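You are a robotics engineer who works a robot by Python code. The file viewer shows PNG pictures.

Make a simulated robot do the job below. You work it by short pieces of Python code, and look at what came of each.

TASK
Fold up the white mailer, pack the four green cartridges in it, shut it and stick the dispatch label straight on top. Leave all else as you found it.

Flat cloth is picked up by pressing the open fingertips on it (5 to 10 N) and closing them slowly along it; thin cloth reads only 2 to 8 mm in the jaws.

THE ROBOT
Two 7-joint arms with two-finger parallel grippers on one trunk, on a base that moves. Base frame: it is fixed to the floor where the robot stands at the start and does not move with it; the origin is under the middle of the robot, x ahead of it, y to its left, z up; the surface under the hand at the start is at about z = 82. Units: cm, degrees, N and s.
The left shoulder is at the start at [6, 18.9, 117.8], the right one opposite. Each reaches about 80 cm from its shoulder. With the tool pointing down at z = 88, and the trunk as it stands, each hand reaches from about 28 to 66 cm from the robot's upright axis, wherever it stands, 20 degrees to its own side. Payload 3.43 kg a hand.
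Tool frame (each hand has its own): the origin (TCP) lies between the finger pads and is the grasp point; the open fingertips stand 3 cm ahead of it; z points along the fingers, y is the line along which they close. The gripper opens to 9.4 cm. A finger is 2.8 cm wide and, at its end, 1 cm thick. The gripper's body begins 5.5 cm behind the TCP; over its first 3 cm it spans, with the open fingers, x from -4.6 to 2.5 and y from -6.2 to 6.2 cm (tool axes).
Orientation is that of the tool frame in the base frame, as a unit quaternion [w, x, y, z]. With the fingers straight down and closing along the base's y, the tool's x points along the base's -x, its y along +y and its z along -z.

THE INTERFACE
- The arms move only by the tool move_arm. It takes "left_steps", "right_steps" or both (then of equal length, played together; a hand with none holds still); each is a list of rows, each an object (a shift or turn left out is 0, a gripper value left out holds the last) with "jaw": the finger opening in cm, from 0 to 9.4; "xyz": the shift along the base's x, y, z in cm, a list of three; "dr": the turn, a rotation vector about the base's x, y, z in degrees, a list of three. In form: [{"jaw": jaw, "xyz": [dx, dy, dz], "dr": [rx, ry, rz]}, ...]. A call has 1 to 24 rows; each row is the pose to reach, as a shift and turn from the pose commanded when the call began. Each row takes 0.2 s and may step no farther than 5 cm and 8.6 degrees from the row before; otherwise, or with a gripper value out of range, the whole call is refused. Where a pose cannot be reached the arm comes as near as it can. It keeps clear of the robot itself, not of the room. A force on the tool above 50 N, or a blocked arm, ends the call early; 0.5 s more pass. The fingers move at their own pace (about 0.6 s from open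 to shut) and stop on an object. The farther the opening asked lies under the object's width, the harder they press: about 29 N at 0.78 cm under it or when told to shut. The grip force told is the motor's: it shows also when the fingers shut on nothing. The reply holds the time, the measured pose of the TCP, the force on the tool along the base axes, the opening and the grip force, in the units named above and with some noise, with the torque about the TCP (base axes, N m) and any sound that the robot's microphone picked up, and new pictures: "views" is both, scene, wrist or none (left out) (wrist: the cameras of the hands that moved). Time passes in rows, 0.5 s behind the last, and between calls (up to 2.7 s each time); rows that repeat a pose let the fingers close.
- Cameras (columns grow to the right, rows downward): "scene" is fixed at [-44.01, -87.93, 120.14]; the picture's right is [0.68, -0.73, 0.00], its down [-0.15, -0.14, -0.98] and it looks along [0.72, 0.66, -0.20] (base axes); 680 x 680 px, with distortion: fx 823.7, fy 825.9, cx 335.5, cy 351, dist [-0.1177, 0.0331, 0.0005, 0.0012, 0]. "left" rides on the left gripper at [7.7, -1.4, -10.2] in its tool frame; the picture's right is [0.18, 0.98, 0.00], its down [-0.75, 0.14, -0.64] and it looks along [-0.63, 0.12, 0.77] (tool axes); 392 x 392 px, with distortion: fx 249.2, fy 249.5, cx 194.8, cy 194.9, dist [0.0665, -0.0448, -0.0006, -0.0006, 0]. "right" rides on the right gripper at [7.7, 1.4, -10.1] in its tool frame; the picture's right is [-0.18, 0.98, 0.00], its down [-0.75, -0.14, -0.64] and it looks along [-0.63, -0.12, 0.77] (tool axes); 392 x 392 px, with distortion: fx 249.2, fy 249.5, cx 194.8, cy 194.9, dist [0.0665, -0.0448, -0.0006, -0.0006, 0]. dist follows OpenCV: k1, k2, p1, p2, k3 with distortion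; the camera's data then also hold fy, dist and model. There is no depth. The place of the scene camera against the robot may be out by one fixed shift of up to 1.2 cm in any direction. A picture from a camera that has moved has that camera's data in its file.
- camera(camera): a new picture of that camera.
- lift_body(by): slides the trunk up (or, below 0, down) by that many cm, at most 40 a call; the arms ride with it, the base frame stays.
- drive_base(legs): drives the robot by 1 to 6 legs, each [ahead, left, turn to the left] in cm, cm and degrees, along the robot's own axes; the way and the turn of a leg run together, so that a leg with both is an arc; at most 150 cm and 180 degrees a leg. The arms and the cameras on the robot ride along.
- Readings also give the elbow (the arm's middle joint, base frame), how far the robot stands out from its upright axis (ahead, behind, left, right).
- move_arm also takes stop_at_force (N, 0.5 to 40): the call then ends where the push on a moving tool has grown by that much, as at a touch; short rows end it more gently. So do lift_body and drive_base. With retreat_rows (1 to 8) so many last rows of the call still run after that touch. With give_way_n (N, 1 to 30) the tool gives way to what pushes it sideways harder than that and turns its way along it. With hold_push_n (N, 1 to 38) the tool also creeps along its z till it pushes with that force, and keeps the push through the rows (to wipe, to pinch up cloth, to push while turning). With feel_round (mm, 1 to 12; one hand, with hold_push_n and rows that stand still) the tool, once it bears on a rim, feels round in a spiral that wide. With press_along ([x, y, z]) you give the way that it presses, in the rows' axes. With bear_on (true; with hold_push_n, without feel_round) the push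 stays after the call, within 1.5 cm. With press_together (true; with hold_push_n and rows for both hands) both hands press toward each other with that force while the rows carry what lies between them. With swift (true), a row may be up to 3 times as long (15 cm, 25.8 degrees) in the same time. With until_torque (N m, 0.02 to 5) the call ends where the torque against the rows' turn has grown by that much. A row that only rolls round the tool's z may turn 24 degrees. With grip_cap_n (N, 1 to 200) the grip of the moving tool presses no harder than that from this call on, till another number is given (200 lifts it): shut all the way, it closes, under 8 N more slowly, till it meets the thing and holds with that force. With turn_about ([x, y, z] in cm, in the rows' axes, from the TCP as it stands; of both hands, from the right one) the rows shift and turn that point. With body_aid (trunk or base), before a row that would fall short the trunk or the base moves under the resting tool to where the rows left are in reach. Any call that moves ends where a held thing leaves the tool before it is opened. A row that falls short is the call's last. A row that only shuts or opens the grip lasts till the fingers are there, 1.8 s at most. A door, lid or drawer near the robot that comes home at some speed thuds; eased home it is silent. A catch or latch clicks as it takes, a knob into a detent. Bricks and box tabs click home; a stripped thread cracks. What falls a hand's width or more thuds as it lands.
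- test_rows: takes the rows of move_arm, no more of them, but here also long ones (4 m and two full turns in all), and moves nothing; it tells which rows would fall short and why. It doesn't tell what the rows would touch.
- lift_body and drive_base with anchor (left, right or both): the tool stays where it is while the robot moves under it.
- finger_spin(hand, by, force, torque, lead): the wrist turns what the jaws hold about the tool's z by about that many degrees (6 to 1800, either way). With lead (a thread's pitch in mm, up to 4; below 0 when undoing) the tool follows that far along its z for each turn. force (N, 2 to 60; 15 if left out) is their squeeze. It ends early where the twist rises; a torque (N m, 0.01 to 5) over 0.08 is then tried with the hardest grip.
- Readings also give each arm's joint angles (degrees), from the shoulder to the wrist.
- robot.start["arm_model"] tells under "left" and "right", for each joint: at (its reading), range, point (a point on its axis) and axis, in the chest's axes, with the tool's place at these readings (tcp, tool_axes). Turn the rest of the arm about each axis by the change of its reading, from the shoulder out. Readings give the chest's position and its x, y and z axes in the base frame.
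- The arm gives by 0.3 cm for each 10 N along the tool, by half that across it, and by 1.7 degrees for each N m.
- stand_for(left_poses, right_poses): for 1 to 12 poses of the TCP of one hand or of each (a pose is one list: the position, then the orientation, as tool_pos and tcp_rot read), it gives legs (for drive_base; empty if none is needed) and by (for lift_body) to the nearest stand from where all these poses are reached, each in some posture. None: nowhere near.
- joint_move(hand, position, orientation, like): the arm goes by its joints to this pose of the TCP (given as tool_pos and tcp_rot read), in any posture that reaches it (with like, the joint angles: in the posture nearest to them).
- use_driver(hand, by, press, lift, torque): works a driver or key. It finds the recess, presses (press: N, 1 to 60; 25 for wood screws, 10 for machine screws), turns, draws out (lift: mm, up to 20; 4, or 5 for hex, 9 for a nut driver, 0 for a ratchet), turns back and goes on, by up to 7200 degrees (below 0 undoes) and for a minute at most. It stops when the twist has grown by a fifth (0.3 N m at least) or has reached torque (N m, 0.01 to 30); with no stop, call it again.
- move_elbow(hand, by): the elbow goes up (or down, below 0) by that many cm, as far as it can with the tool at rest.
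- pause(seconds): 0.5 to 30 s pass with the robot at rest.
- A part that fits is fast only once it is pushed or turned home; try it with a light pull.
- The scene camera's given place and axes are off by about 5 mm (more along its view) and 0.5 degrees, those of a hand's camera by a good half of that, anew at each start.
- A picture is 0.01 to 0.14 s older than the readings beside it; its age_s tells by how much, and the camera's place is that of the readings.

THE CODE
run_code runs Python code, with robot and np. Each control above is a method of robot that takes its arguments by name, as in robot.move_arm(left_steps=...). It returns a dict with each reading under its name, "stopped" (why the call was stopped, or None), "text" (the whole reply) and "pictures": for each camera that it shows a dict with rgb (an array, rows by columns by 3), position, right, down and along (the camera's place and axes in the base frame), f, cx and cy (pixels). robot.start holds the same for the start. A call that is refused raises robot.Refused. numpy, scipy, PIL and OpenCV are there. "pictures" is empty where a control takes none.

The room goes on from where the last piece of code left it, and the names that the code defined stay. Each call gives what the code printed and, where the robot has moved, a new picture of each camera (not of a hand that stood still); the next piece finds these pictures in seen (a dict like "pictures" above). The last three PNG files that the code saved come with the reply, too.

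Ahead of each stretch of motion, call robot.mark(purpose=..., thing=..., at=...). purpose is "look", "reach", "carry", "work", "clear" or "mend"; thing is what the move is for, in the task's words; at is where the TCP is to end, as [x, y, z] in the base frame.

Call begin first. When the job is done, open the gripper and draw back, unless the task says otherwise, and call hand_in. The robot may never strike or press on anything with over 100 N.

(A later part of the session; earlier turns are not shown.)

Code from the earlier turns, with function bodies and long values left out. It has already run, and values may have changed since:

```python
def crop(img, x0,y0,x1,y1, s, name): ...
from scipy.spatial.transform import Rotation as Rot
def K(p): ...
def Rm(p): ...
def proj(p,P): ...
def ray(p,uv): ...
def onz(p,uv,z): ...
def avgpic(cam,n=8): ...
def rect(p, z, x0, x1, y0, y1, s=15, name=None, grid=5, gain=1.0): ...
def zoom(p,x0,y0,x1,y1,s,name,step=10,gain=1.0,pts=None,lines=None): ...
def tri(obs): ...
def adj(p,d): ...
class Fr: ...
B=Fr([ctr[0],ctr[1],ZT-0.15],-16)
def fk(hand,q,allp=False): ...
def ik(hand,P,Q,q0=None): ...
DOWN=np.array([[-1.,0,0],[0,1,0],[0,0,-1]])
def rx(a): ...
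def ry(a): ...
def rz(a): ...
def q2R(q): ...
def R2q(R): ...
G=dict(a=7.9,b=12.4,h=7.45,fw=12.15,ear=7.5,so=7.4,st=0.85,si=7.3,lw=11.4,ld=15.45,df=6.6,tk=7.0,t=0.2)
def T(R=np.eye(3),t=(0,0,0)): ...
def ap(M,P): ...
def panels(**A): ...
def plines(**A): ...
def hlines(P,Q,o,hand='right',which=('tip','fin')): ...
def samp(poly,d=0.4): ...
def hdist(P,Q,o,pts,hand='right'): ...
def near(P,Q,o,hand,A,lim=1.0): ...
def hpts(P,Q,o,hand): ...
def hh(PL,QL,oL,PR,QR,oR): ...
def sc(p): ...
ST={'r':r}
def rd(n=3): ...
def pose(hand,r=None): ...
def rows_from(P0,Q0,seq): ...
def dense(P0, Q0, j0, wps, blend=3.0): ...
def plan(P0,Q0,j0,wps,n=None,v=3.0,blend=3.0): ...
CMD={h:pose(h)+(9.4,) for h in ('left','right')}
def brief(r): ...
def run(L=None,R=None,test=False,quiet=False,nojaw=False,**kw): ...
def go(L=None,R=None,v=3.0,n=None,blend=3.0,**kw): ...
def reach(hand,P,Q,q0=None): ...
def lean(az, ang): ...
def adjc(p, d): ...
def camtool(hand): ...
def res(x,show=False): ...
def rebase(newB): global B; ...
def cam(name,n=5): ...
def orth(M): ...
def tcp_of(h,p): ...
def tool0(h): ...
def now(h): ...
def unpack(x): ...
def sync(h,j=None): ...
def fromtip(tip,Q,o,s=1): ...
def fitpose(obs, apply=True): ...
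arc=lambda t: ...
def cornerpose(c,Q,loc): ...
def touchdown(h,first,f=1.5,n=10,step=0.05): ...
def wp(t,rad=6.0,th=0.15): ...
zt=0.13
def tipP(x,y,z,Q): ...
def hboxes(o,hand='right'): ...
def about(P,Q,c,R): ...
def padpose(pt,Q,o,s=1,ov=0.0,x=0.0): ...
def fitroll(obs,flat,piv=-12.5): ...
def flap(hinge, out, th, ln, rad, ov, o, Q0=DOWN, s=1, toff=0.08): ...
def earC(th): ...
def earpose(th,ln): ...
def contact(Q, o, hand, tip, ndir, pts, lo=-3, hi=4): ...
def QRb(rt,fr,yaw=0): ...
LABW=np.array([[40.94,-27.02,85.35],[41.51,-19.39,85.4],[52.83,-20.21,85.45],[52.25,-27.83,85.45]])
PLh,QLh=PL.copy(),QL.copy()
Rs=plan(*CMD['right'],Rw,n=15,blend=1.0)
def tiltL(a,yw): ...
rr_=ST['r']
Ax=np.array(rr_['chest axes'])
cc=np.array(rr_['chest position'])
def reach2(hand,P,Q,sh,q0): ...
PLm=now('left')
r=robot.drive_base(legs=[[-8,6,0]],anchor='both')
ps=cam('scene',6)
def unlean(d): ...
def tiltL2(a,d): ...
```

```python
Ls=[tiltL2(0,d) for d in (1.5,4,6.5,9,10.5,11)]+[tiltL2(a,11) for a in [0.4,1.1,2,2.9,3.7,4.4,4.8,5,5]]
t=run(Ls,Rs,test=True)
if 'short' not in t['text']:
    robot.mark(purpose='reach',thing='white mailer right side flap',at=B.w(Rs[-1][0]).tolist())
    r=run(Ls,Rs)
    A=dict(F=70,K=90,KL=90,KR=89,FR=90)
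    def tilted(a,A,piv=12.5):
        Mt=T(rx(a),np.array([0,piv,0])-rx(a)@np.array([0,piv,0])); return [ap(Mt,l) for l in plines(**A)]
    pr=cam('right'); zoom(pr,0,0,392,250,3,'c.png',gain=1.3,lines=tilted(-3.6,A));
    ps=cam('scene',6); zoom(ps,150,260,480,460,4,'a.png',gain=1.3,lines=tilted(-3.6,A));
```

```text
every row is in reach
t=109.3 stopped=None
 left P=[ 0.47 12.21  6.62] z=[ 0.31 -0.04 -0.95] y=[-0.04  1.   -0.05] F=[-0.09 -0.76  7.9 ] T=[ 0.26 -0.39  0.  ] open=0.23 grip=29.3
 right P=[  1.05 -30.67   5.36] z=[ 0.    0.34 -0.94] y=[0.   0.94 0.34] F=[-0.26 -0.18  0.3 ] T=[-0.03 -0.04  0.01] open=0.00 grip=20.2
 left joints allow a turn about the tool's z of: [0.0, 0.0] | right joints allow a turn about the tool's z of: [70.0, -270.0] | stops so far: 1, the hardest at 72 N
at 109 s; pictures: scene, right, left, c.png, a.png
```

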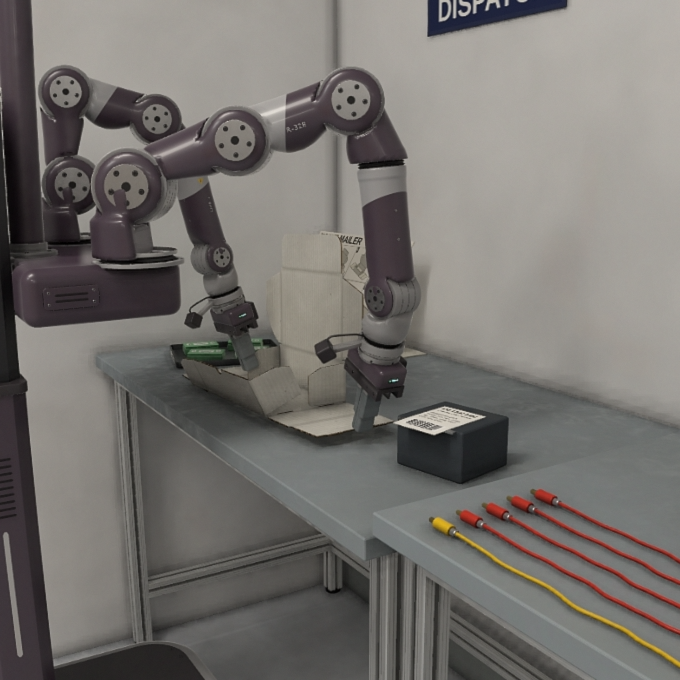

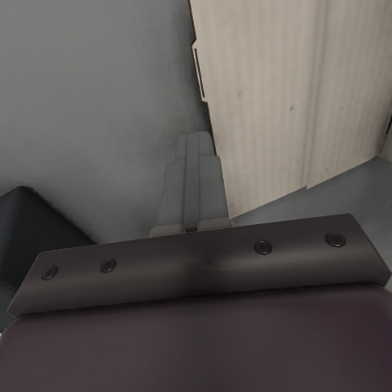

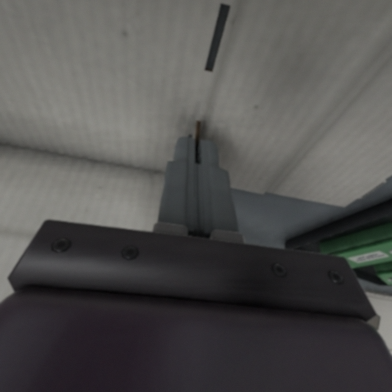

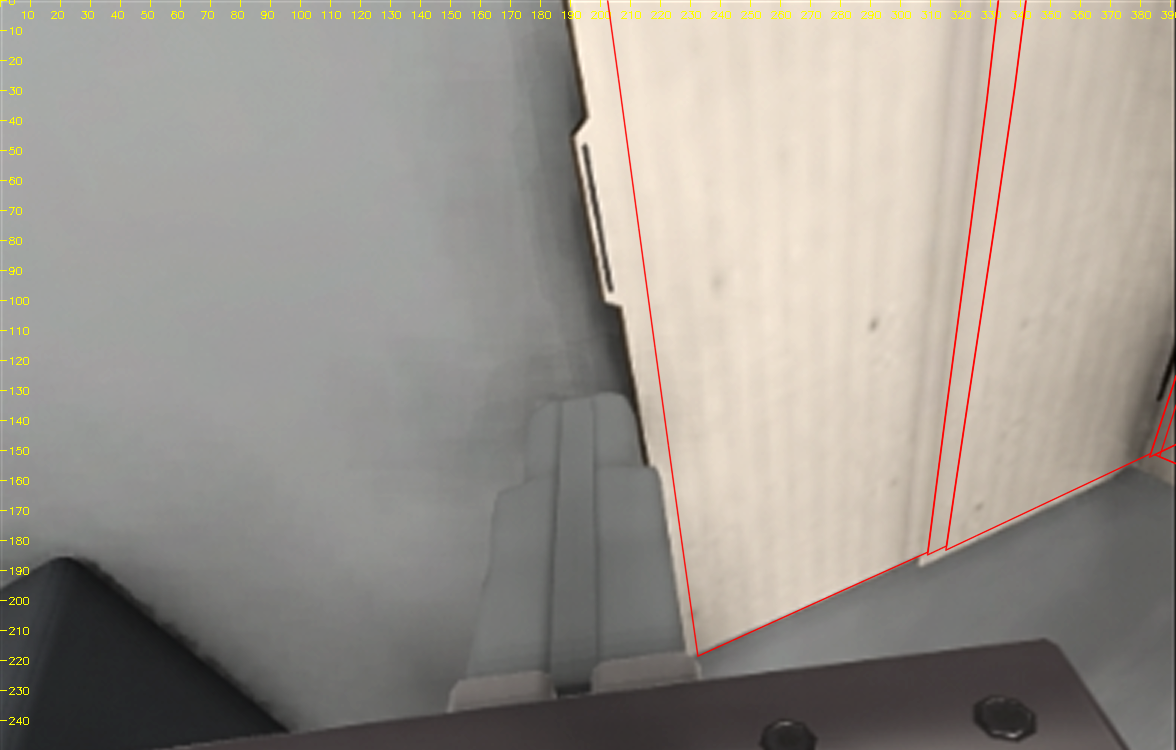

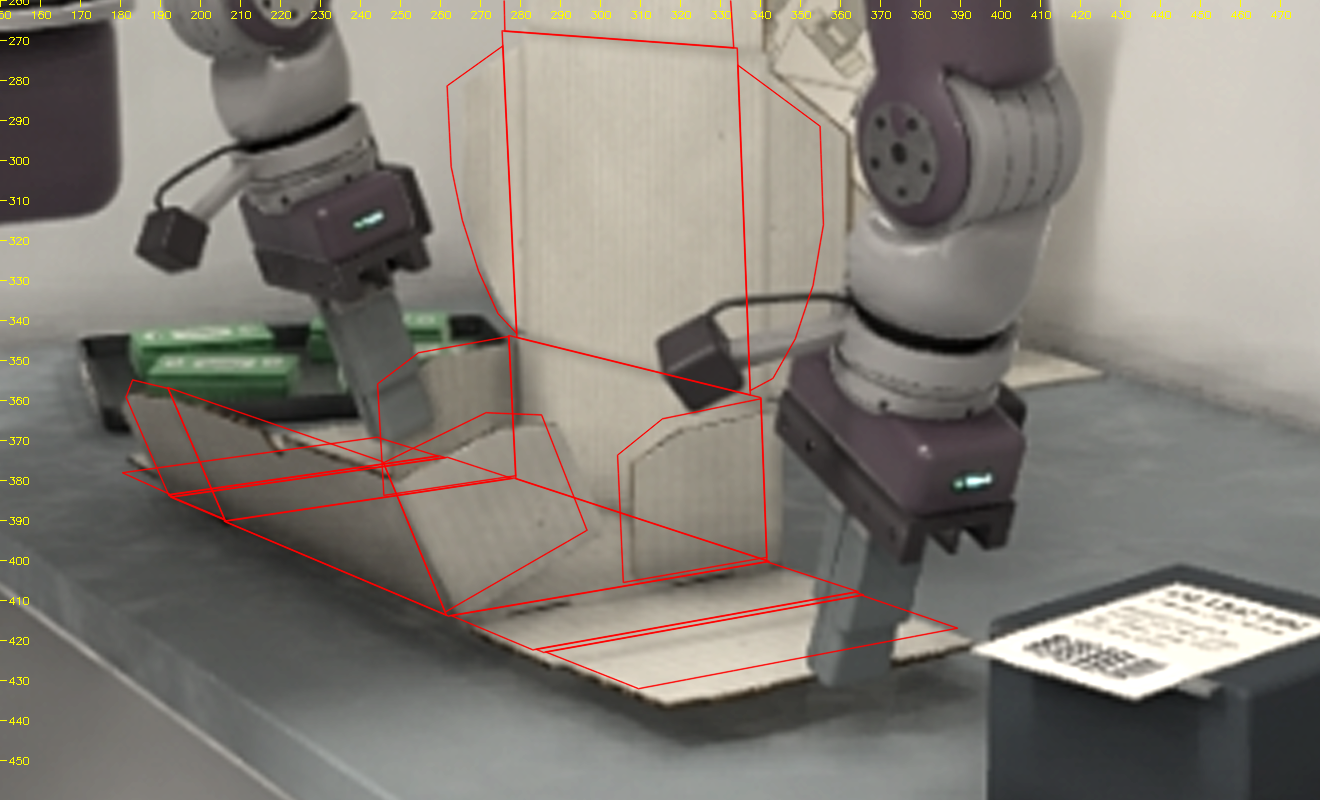

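```python
x=fitroll([(pr,(8.05,-20.17,zt),(306,188.5)),(pr,(5.79,-11.93,zt),(386.5,133)),(pr,(-5.9,-28.05,zt),(196,39.5)),(pr,(-2.45,-28.05,zt),(207.5,102.5)),(ps,(-7.33,-28.05,zt),(316,435.3)),(ps,(7.33,-28.05,zt),(394.5,420.7)),(ps,(-5.79,-11.93,zt),(275.5,413.6)),(ps,(-2.56,-11.93,zt),(291.7,410.5))],[],piv=12.5)
print(now('right')[0]+now('right')[1]@[0,1,3],r['left_joint angles'],r['chest position'])
```

```text
shift [ 0.5  -0.11  0.98 -2.31] res [ 0.65  0.42  0.55  0.09 -0.35 -3.08  0.32  2.91  0.73  1.54 -0.83  0.64  0.86  0.34  1.07  0.52]
[  0.85 -28.62   2.81] [-13.2, -1.2, 95.4, 72.0, -156.1, 4.5, 171.8] [21.05, 30.98, 118.26]
at 109 s; pictures: none, as the robot has not moved
```

```python
oldB=B; rebase(Fr(B.w([x[0],x[1],0]),B.a+x[2]))
def conv(P,Q): return B.l(oldB.w(P)),B.R.T@oldB.R@Q
G.update(b=12.5,so=7.55,st=0.62,si=7.38,t=0.16)
def side(s,b,phi,ov,ln,o,X=0.6,fr=0,dz=0,s1=None):
    # pose of the hand whose box-side finger pushes the side flap; s=-1 right, +1 left
    k='R' if s<0 else 'L'; s1=phi/2 if s1 is None else s1
    panels(**{'o'+k:b,'s'+k:s1,'i'+k:phi-s1}); M=panels.fr['i'+k]
    Q=lean(180,fr)@lean(90*s,ln)@DOWN; ang=b+phi+ln
    if ang<=90: c=ap(M,[G['si'],0,-0.08]); loc=[0,-s*(o/2+1.0),3-ov]
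    elif ang<=180: c=ap(M,[G['si']-ov,0,-0.08]); loc=[0,-s*(o/2+1.0),3]
    else: c=ap(M,[G['si']-ov-1.0,0,-0.08]); loc=[0,-s*o/2,3]
    c=c+[X,0,dz]; return c-Q@np.array(loc),Q,o
sync('right',0)
p_in=side(-1,5.5,0,0.72,20,0); print('lowest',p_in[0]+p_in[1]@[0,-1,3],'lead',p_in[0]+p_in[1]@[0,1,3])
p_in=(p_in[0]+[0,-0.05,0],p_in[1],0)
Rs=plan(*CMD['right'],[(p_in[0]+[0,-0.75,0.15],p_in[1],0),p_in],n=5,blend=0.3)
Rs+=[side(-1,b,ph,ov,ln,0) for b,ph,ov,ln in [(6.5,2,0.75,22),(8,6,0.8,25),(10.5,11,0.82,29),(15,14,0.85,32),(22,16,0.9,34),(29,16,1.0,33),(34,16,1.1,32)]]
Ls=[conv(*tiltL2(a,11)[:2])+(None,) for a in [5,5,5,5,5,3.8,2.4,1.0,0,0,0,0]]
Ls=[(P+[0,0,-d],Q,None) for (P,Q,_),d in zip(Ls,[0]*8+[0.1,0.2,0.3,0.3])]
LABB=B.l(LABW)
for P,Q,o in Rs: print((P+Q@[0,-6.2,-5.5]).round(1),end=' ')
t=run(Ls,Rs,test=True)
if 'short' not in t['text']:
    robot.mark(purpose='work',thing='white mailer right side wall',at=B.w([0.6,-12.25,8.4]).tolist())
    r=run(Ls,Rs)
    A=dict(F=70,K=90,KL=90,KR=89,FR=90,oR=34,sR=8,iR=8)
    pr=cam('right'); zoom(pr,0,0,392,250,3,'c.png',gain=1.3,lines=plines(**A));
    ps=cam('scene',6); zoom(ps,150,260,480,460,4,'a.png',gain=1.3,lines=plines(**A));
```

```text
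lowest [  0.6  -29.62   0.13] lead [  0.6  -27.74   0.81]
[ -0.2 -38.2   8. ] [  0.2 -38.2   7.3] [  0.6 -38.2   6.5] [  0.6 -37.7   6.4] [  0.6 -37.5   6.3] [  0.6 -37.5   6.5] [  0.6 -37.5   6.9] [  0.6 -37.4   7.5] [  0.6 -37.    8.4] [  0.6 -36.1  10. ] [  0.6 -35.   11.6] [  0.6 -34.1  12.8] left hand would fall short: row 1, 2, 3, 4, 5, 6 (row 1: joint 3, 7 at its end (1 is at the shoulder); short by 1.1 cm and 2.0 degrees; another posture of the arm reaches the last pose; with body_aid the robot looks for a place from which the rows are in reach)
at 109 s; pictures: scene
```

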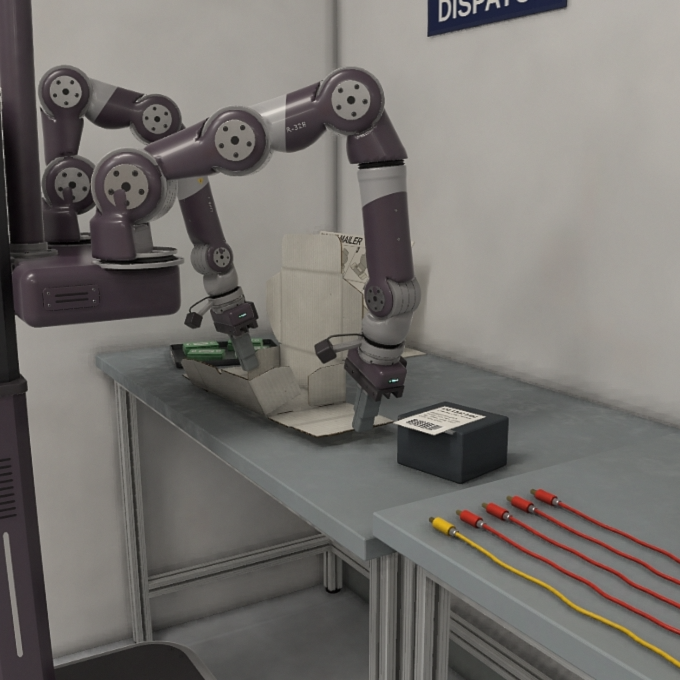

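```python
print(CMD['left'][0],conv(*tiltL2(5,11)[:2])[0],now('left')[0],conv(*tiltL2(0,11)[:2])[0])
print(robot.test_rows(left_steps=[{'xyz':[0,0,0]}])['text'])
print(r['text'][-700:])
Pn,Qn=now('left'); print(np.degrees(Rot.from_matrix(Qn@conv(*tiltL2(0,11)[:2])[1].T).as_rotvec()))
```

```text
[ 0.19 12.32  6.62] [-0.38 12.71  6.04] [ 0.22 12.23  6.45] [-0.39 12.18  6.02]
every row is in reach
[48.28, -8.63, 83.39]
right_tcp_rot: [0.025, 0.14, 0.975, 0.172]
right_wrist_force: [-0.3, -0.1, 0.3]
right_ft_torque: [-0.04, -0.03, 0.01]
right_opening: 0.0
right_grip_force: 20.2
right_joint angles: [30.8, 68.2, -9.0, 115.3, -131.7, -23.2, 101.8]
right_elbow: [42.18, -11.04, 129.23]
left joints allow a turn about the tool's z of: [0.0, 0.0]
right joints allow a turn about the tool's z of: [70.0, -270.0]
trunk travel left (down, up): [-75.3, 23.7]
robot x, y, heading: [20.92, 31.22, -16.1]
stands out: [42.1, 24.5, 26.6, 42.7]
chest position: [21.05, 30.98, 118.26]
chest axes: [[0.9606, -0.2778, -0.0008], [0.2778, 0.9606, 0.0011], [0.0005, -0.0012, 1.0]]
stops so far: 1, the hardest at 72 N
[-3.68 -0.61  0.4 ]
at 109 s; pictures: scene
```

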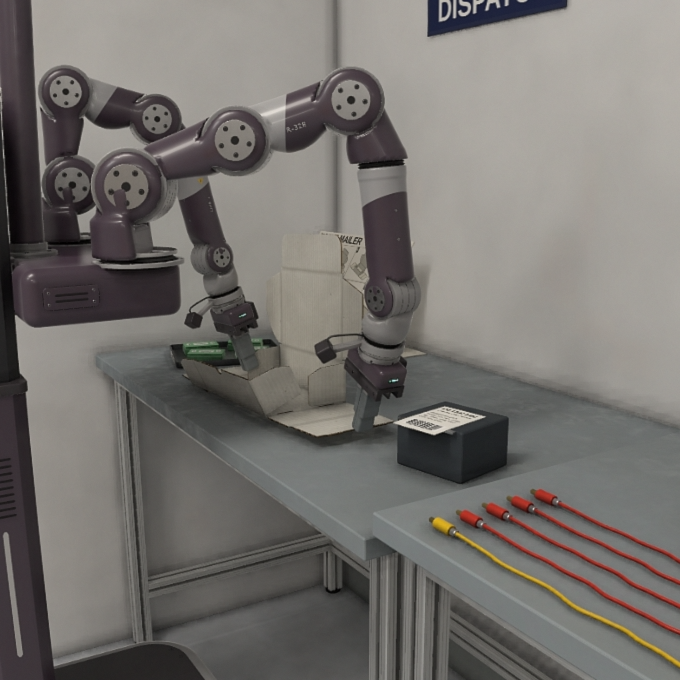

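```python
sync('left',0); P,Q,_=CMD['left']
Ls=[about(P,Q,[0,12.5,0],rx(a))+(None,) for a in [0,0,0,0,0,0.9,2,3.1,3.9,4.1,4.1,4.1]]
Ls=[(P_+[0,0,-d],Q_,None) for (P_,Q_,_),d in zip(Ls,[0]*7+[0.05,0.1,0.2,0.25,0.25])]
t=run(Ls,Rs,test=True)
if 'short' not in t['text']:
    robot.mark(purpose='work',thing='white mailer right side wall',at=B.w([0.6,-12.25,8.4]).tolist())
    r=run(Ls,Rs)
    A=dict(F=70,K=90,KL=90,KR=89,FR=90,oR=34,sR=8,iR=8)
    pr=cam('right'); zoom(pr,0,0,392,250,3,'c.png',gain=1.3,lines=plines(**A));
    ps=cam('scene',6); zoom(ps,150,260,480,460,4,'a.png',gain=1.3,lines=plines(**A));
```

```text
every row is in reach
t=112.1 stopped=None
 left P=[ 0.14 11.94  6.33] z=[ 0.32  0.   -0.95] y=[-0.02  1.   -0.  ] F=[-2.56  2.93 11.3 ] T=[ 0.02 -0.65  0.22] open=0.23 grip=29.1
 right P=[  0.51 -25.83  11.41] z=[ 0.    0.53 -0.85] y=[0.   0.85 0.53] F=[-0.69 -2.05  0.6 ] T=[-0.05 -0.    0.02] open=0.00 grip=19.9
 left joints allow a turn about the tool's z of: [350.0, -40.0] | right joints allow a turn about the tool's z of: [60.0, -270.0] | stops so far: 1, the hardest at 72 N
at 112 s; pictures: scene, right, left, c.png, a.png
```

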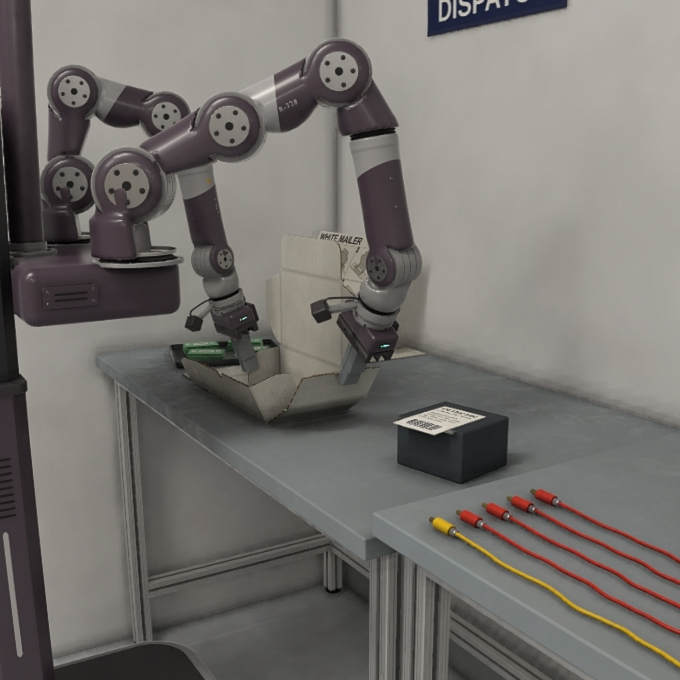

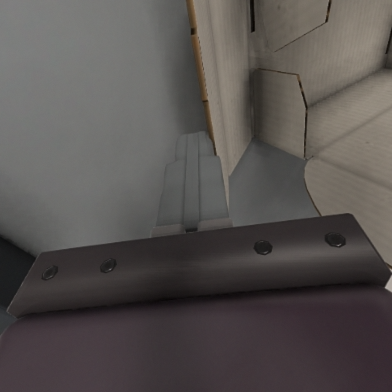

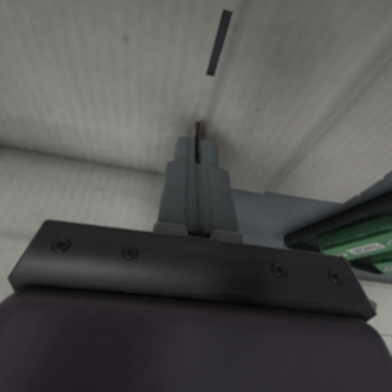

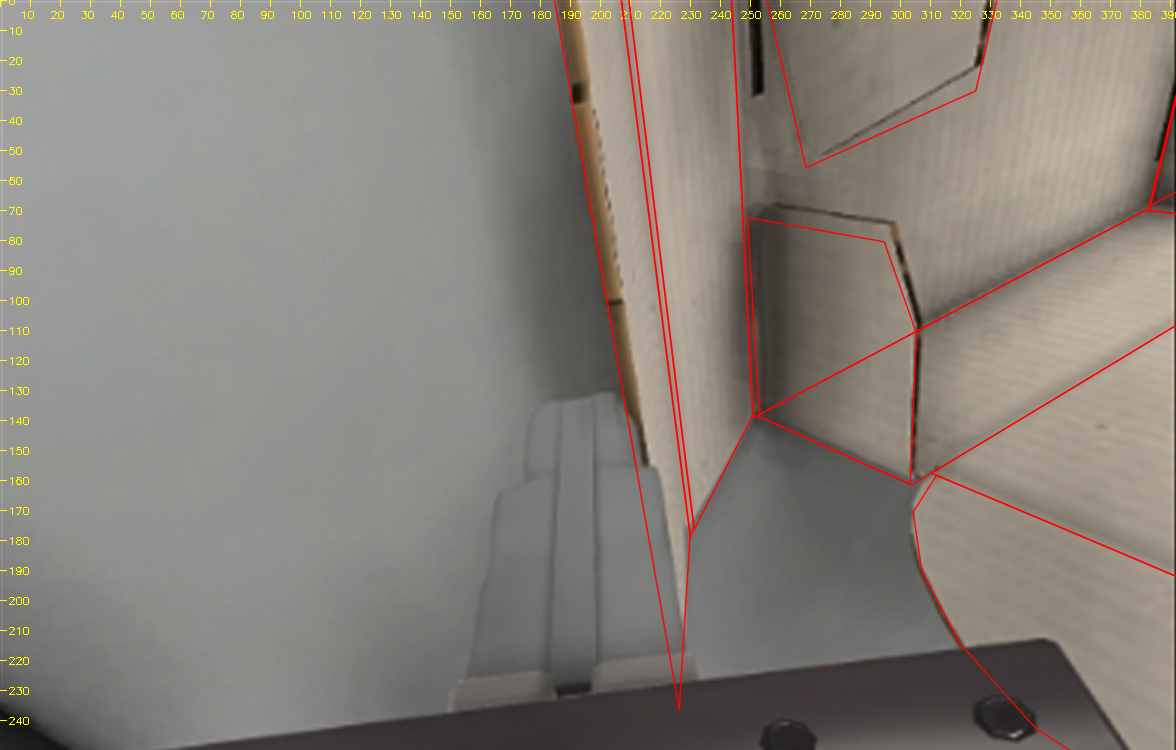

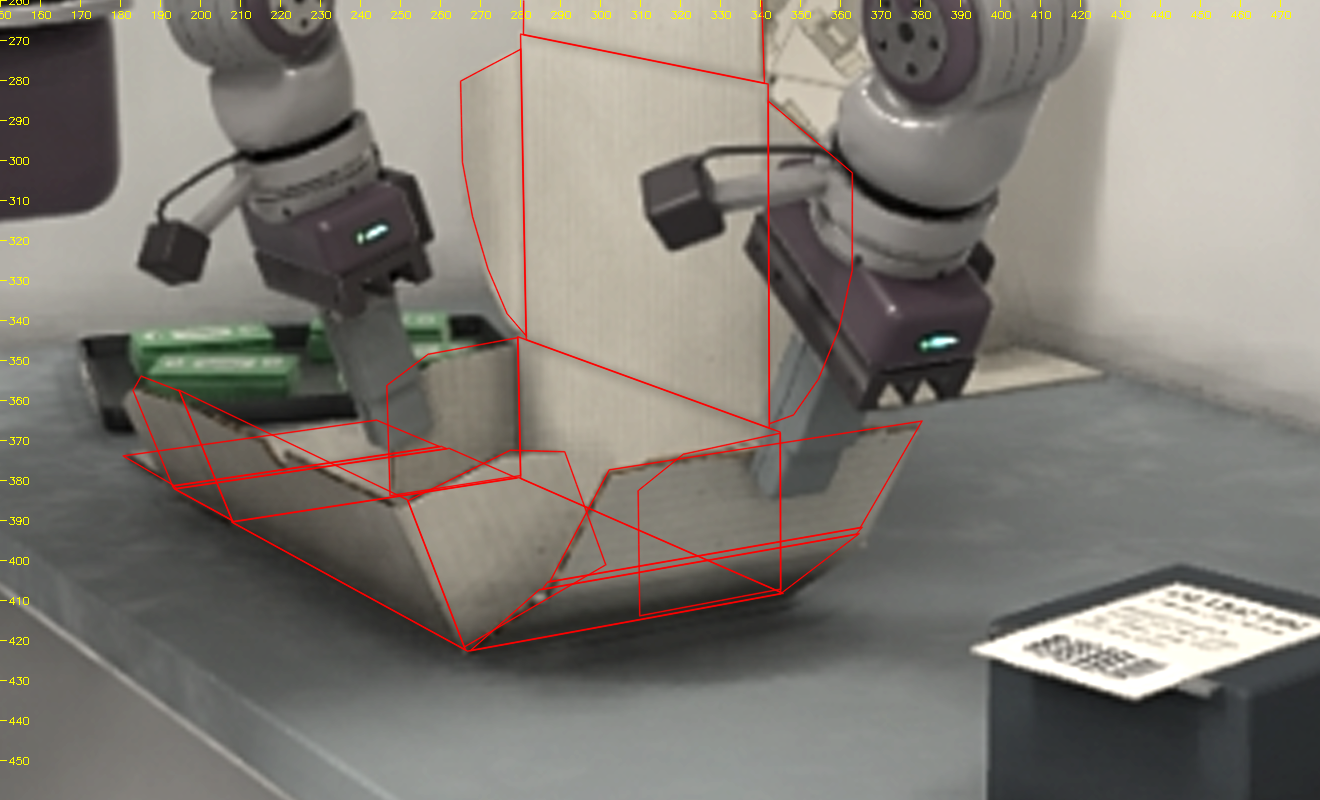

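```python
Rs=[side(-1,b,ph,ov,ln,o) for b,ph,ov,ln,o in [(37,22,1.15,28,0.6),(45,22,1.25,23,1.8),(54,22,1.35,17,3.0),(63,22,1.45,12,4.2),(72,22,1.5,8,5.4),(80,22,1.5,4,6.4),(86,23,1.5,1.5,7),(90,25,1.55,0,7),(90,30,1.6,0,7)]]
r=run(R=Rs)
A=dict(F=70,K=90,KL=90,KR=90,FR=90,oR=90,sR=15,iR=15)
pr=cam('right'); zoom(pr,0,0,392,250,3,'c.png',gain=1.3,lines=plines(**A));
ps=cam('scene',6); zoom(ps,200,300,400,440,6,'a.png',gain=1.3,lines=plines(**A));
```

```text
t=114.6 stopped=None
 left P=[ 0.13 11.97  6.28] z=[ 0.31  0.   -0.95] y=[-0.02  1.   -0.  ] F=[-1.88  1.98 11.3 ] T=[ 0.11 -0.48  0.15] open=0.23 grip=28.9
 right P=[  0.51 -16.67  16.62] z=[ 0.    0.06 -1.  ] y=[-0.    1.    0.06] F=[-1.04 -0.38  0.5 ] T=[ 0.04 -0.01 -0.01] open=7.05 grip=0.0
 right hand out of reach, approached as far as the arm can: row 7 (row 7: joint 5 at its end (1 is at the shoulder); short by 1.0 cm and 2.0 degrees) | right joints allow a turn about the tool's z of: [0.0, -330.0] | stops so far: 1, the hardest at 72 N
at 115 s; pictures: scene, right, c.png, a.png
```

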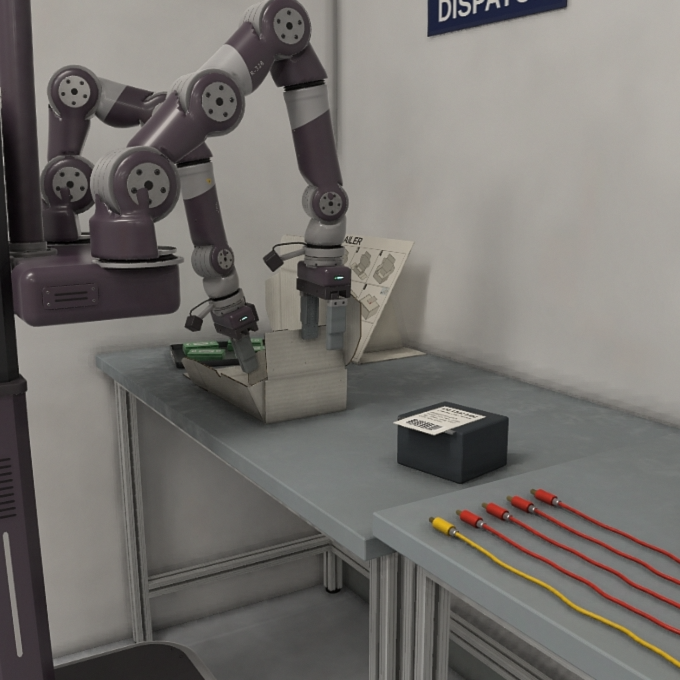

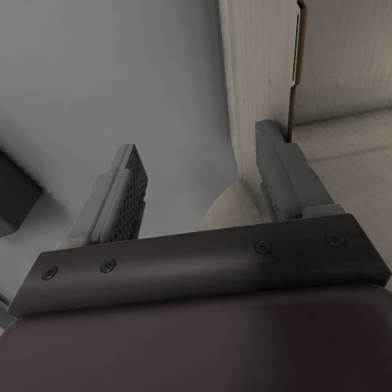

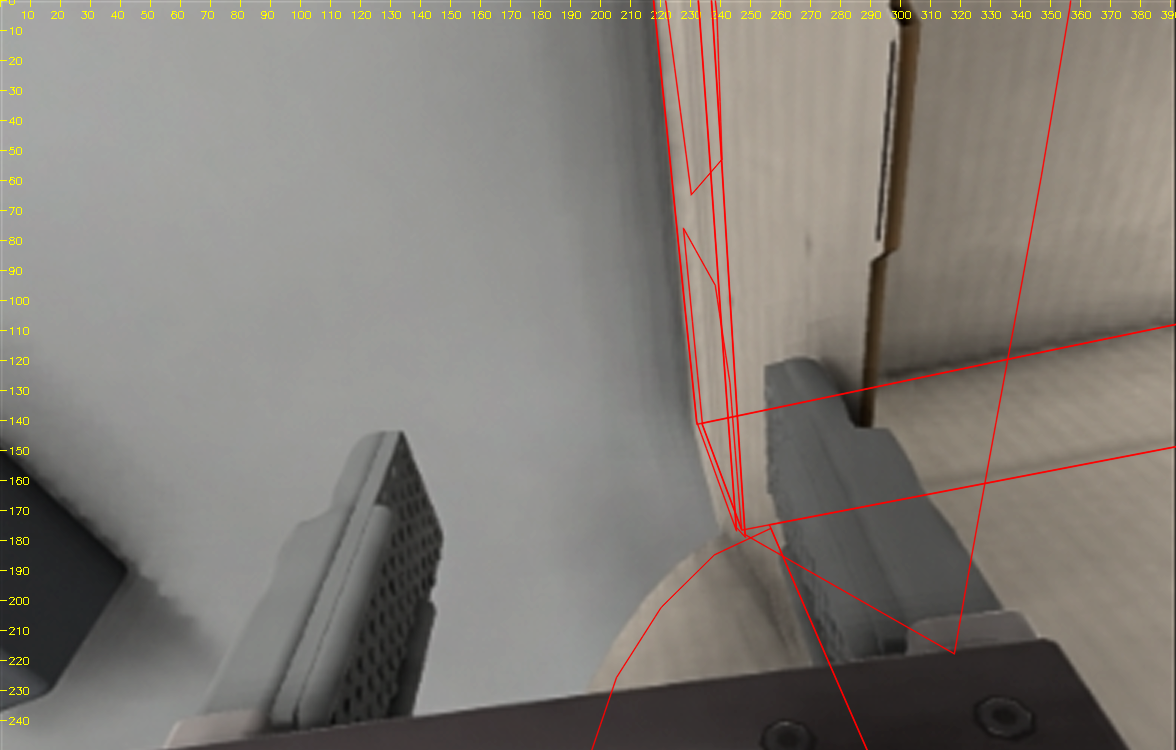

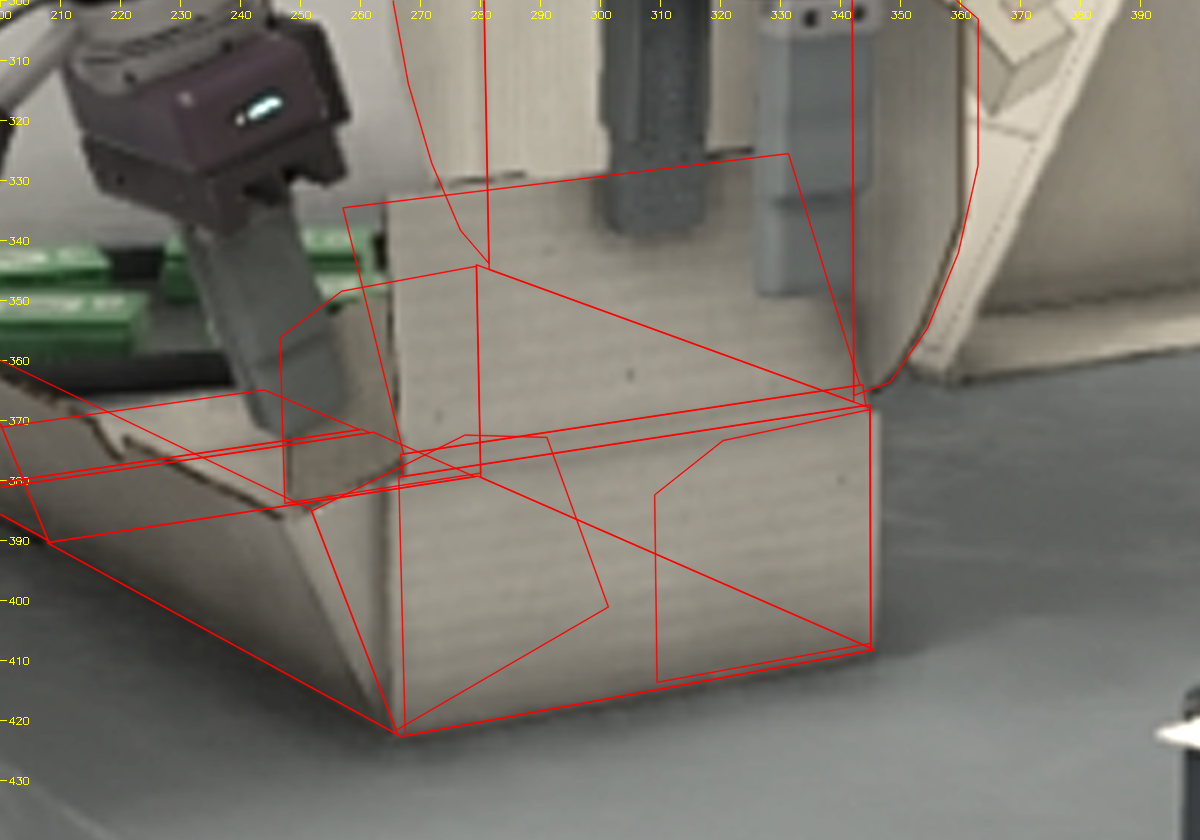

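```python
print(r['right_joint angles'],now('right')[0],CMD['right'][0])
sync('right',7.05)
def rollseq(ln,fr):
    return [side(-1,90,ph,ov,l_,7,fr=f_) for ph,ov,l_,f_ in [(22,1.55,ln,fr*0.3),(32,1.65,ln,fr*0.6),(45,1.8,ln,fr),(60,1.9,ln,fr),(75,1.9,ln,fr),(88,1.9,ln,fr),(100,1.9,ln,fr),(110,1.9,ln,fr)]]
for ln,fr in [(0,0),(3,0),(5,0),(8,0),(3,8),(0,10),(0,18)]:
    Q=lean(180,fr)@lean(-90,min(ln,1))@DOWN
    print(ln,fr,end=' '); t=run(R=rollseq(ln,fr)+[(tipP(0.6,-11.5,5.4,Q),Q,3),(tipP(0.6,-12.25,5.3,Q),Q,1)],test=True)
```

```text
[-1.9, 44.2, -10.6, 134.9, -162.9, -11.7, 164.2] [  0.56 -16.52  16.75] [  0.51 -16.67  16.62]
0 0 right hand would fall short: row 1, 2, 3, 4, 5, 6, 7, 8, 9, 10 (row 1: joint 5 at its end (1 is at the shoulder); short by 1.6 cm and 3.0 degrees; another posture of the arm reaches the last pose; with body_aid the robot looks for a place from which the rows are in reach)
3 0 right hand would fall short: row 1 (row 1: joint 5 at its end (1 is at the shoulder); short by 0.3 cm and 0.0 degrees; another posture of the arm reaches the last pose; with body_aid the robot looks for a place from which the rows are in reach)
5 0 every row is in reach
8 0 every row is in reach
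3 8 every row is in reach
0 10 right hand would fall short: row 1, 2 (row 1: joint 5 at its end (1 is at the shoulder); short by 1.5 cm and 4.0 degrees; another posture of the arm reaches the last pose; with body_aid the robot looks for a place from which the rows are in reach)
0 18 right hand would fall short: row 1 (row 1: joint 5 at its end (1 is at the shoulder); short by 1.3 cm and 5.0 degrees; another posture of the arm reaches the last pose; with body_aid the robot looks for a place from which the rows are in reach)
at 115 s; pictures: scene
```

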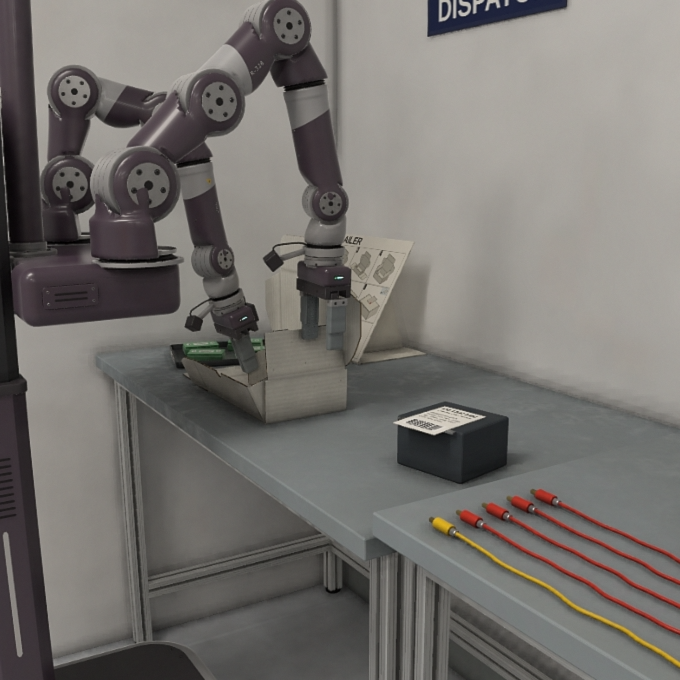

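```python
Rs=[side(-1,90,ph,ov,5,7,fr=1) for ph,ov in [(20,1.55),(30,1.65),(43,1.8),(57,1.9),(70,1.9),(80,1.9),(80,1.9),(80,1.9)]]
r=run(R=Rs)
A=dict(F=75,K=90,KL=90,KR=90,FR=90,oR=90,sR=40,iR=40)
pr=cam('right'); zoom(pr,0,0,392,250,3,'c.png',gain=1.3,lines=plines(**A));
ps=cam('scene',6); zoom(ps,200,320,380,440,7,'a.png',gain=1.3); zoom(ps,200,320,380,440,7,'b.png',gain=1.3,lines=plines(**A));
```

```text
t=116.3 stopped=None
 left P=[ 0.15 11.96  6.3 ] z=[ 0.31  0.   -0.95] y=[-0.02  1.   -0.  ] F=[-0.95  1.19 11.2 ] T=[ 0.06 -0.38  0.13] open=0.23 grip=29.0
 right P=[  0.67 -11.64  11.94] z=[ 0.02  0.1  -1.  ] y=[-0.   1.   0.1] F=[-0.6  -3.89 11.3 ] T=[ 0.45  0.06 -0.04] open=7.01 grip=0.1
 left_mean force: [-0.57, 2.11, 10.89] | right_mean force: [-0.95, -3.41, 11.3] | right joints allow a turn about the tool's z of: [40.0, -340.0] | stops so far: 1, the hardest at 72 N
at 116 s; pictures: scene, right, c.png, a.png, b.png
```

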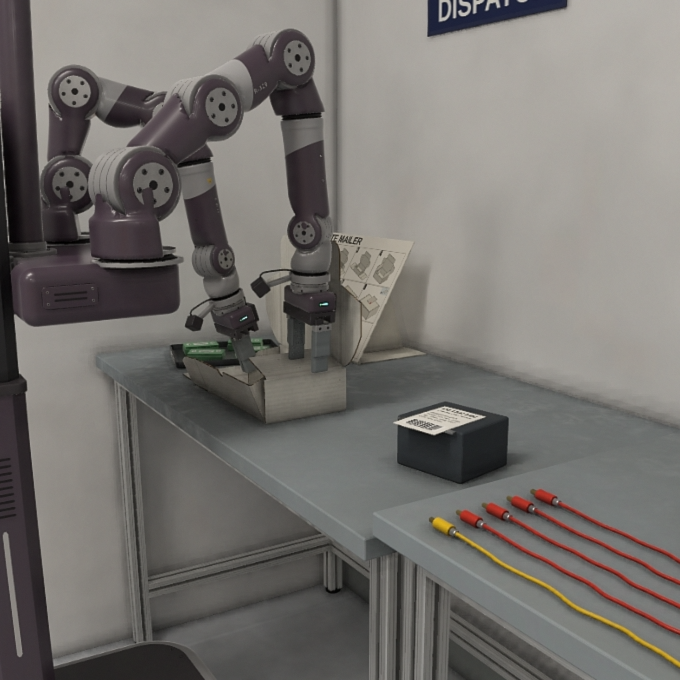

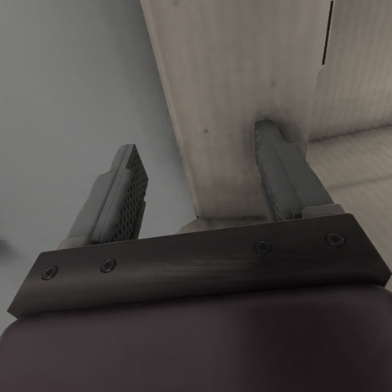

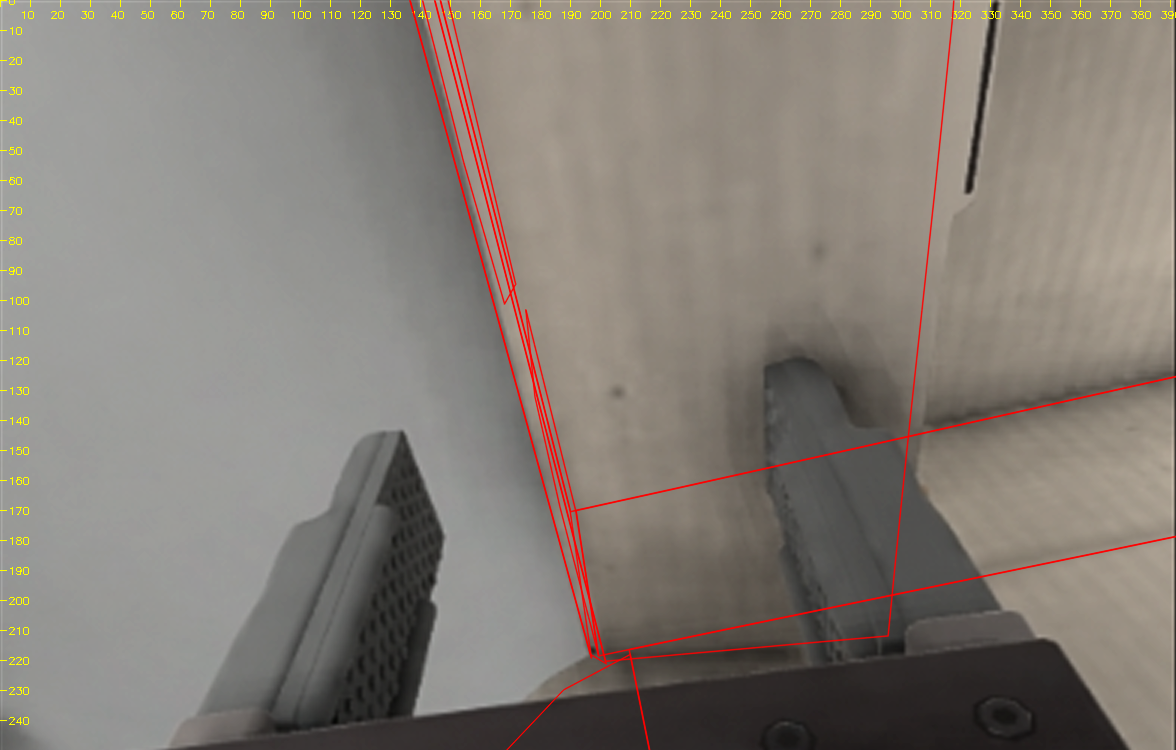

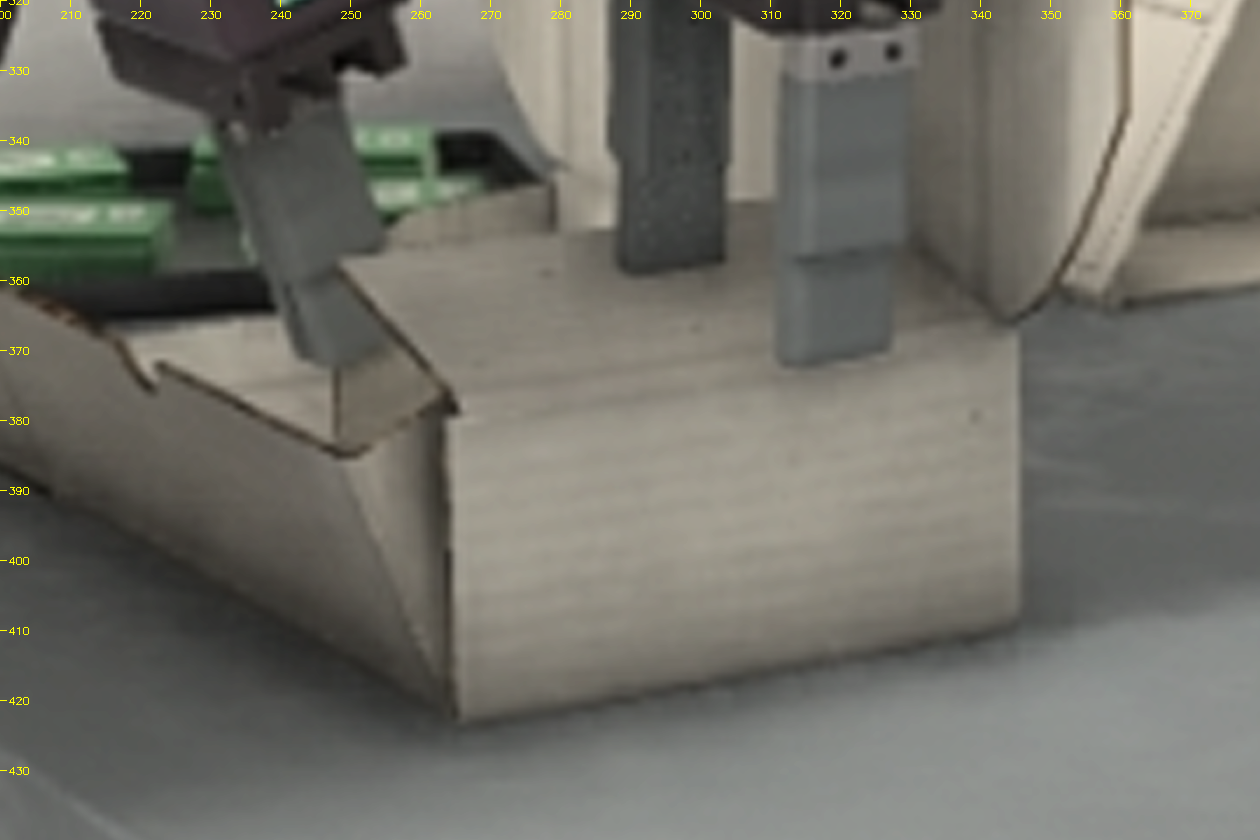

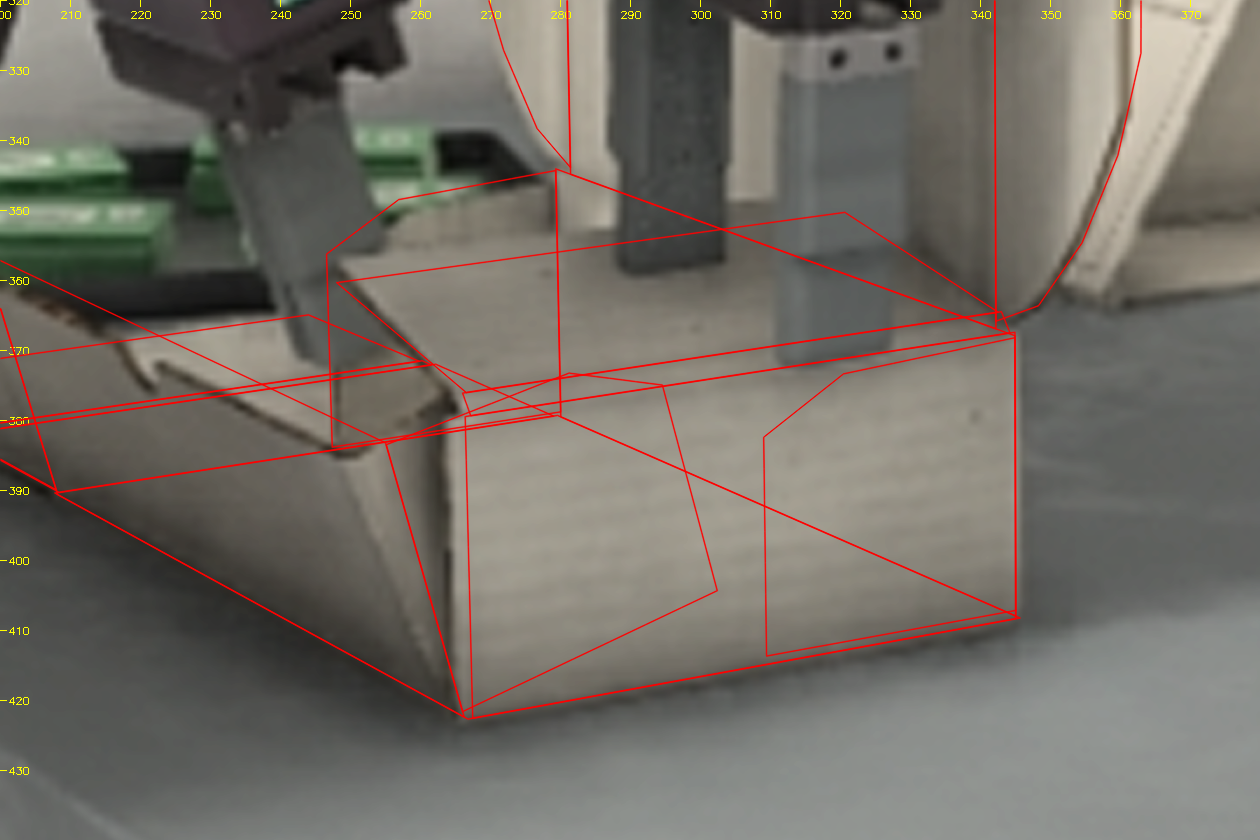

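```python
print(r['left_joint angles'])
QYL=rz(-90)@DOWN
sync('left',0); P,Q,_=CMD['left']
def QLb(rt,fr,yaw): return lean(180,fr)@lean(-90,rt)@rz(yaw)@DOWN
for rt in (0,4,8):
    Lw=[(P+[0.2,0.1,2.0],QLb(rt*0.3,16,0),3),(tipP(0,13,10.5,QLb(rt,6,-15)),QLb(rt,6,-15),3),(tipP(-8,16,10.2,QLb(rt*0.6,-2,-55)),QLb(rt*0.6,-2,-55),1),(tipP(-13.4,17.7,9.2,QLb(0,0,-80)),QLb(0,0,-80),0),(tipP(-13.4,17.7,4.6,QYL),QYL,0)]
    Ls=[(P+[0.1,0,0.5],Q,2)]+plan(P+[0.1,0,0.5],Q,2,Lw,n=18,blend=1.5)
    print(rt,end=' '); t=run(Ls,test=True)
    q=np.array(r['left_joint angles'])
    for P_,Q_,j in Ls: q,e=reach('left',P_,Q_,q)
    print(q.round(0),e,min(hh(P_,Q_,j,*now('right'),7) for P_,Q_,j in Ls[::3]))
```

```text
[-16.2, 5.8, 87.2, 77.2, -144.0, 9.3, 162.1]
0 every row is in reach
[  -4.  -10.   91.   99. -162.   -0.   77.] 0.00021372246757396835 11.666940383096069
4 every row is in reach
[  -4.  -10.   91.   99. -162.   -0.   77.] 0.00021597079165037512 11.289069749786197
8 every row is in reach
[  -4.   -9.   91.   99. -153.   -0.   68.] 0.0001565175018305217 10.840786079225845
at 116 s; pictures: scene
```

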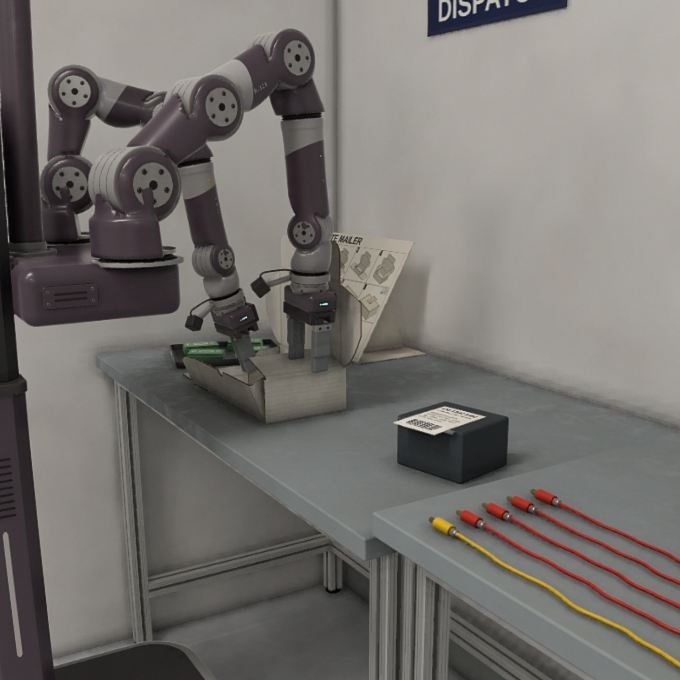

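```python
swL=[(-11.6,17.8),(-9.6,18.0),(-7.6,17.9),(-5.7,17.0),(-4.4,15.4),(-4.1,13.4),(-4.7,11.2),(-5.7,9.3),(-6.8,8.0),(-7.6,7.4)]
for rt in (0,8,14):
    Lw=[(P+[0.2,0.1,2.0],QLb(rt*0.3,16,0),3),(tipP(0,13,10.5,QLb(rt,6,-15)),QLb(rt,6,-15),3),(tipP(-8,16,10.2,QLb(rt*0.6,-5,-55)),QLb(rt*0.6,-5,-55),1),(tipP(-13.4,17.7,9.2,QLb(0,-2,-80)),QLb(0,-2,-80),0),(tipP(-13.4,17.7,4.6,QYL),QYL,0)]
    seq=Lw+[(tipP(x_,y_,4.6,QYL),QYL,0) for x_,y_ in swL[1::2]]+[(tipP(-0.3,12.3,10,QYL),QYL,9.4),(tipP(0,12.3,7,QYL),QYL,5),(tipP(0,20,12,QYL),QYL,5),(tipP(0.6,29.6,1,lean(90,20)@DOWN),lean(90,20)@DOWN,0),side(1,45,22,1.3,23,2),side(1,90,22,1.5,0,7),side(1,90,90,1.9,0,7),(tipP(0,12.25,5.3,DOWN),DOWN,1)]
    print(rt,end=' '); t=run(seq,test=True)
```

```text
0 every row is in reach
8 every row is in reach
14 every row is in reach
at 116 s; pictures: scene
```

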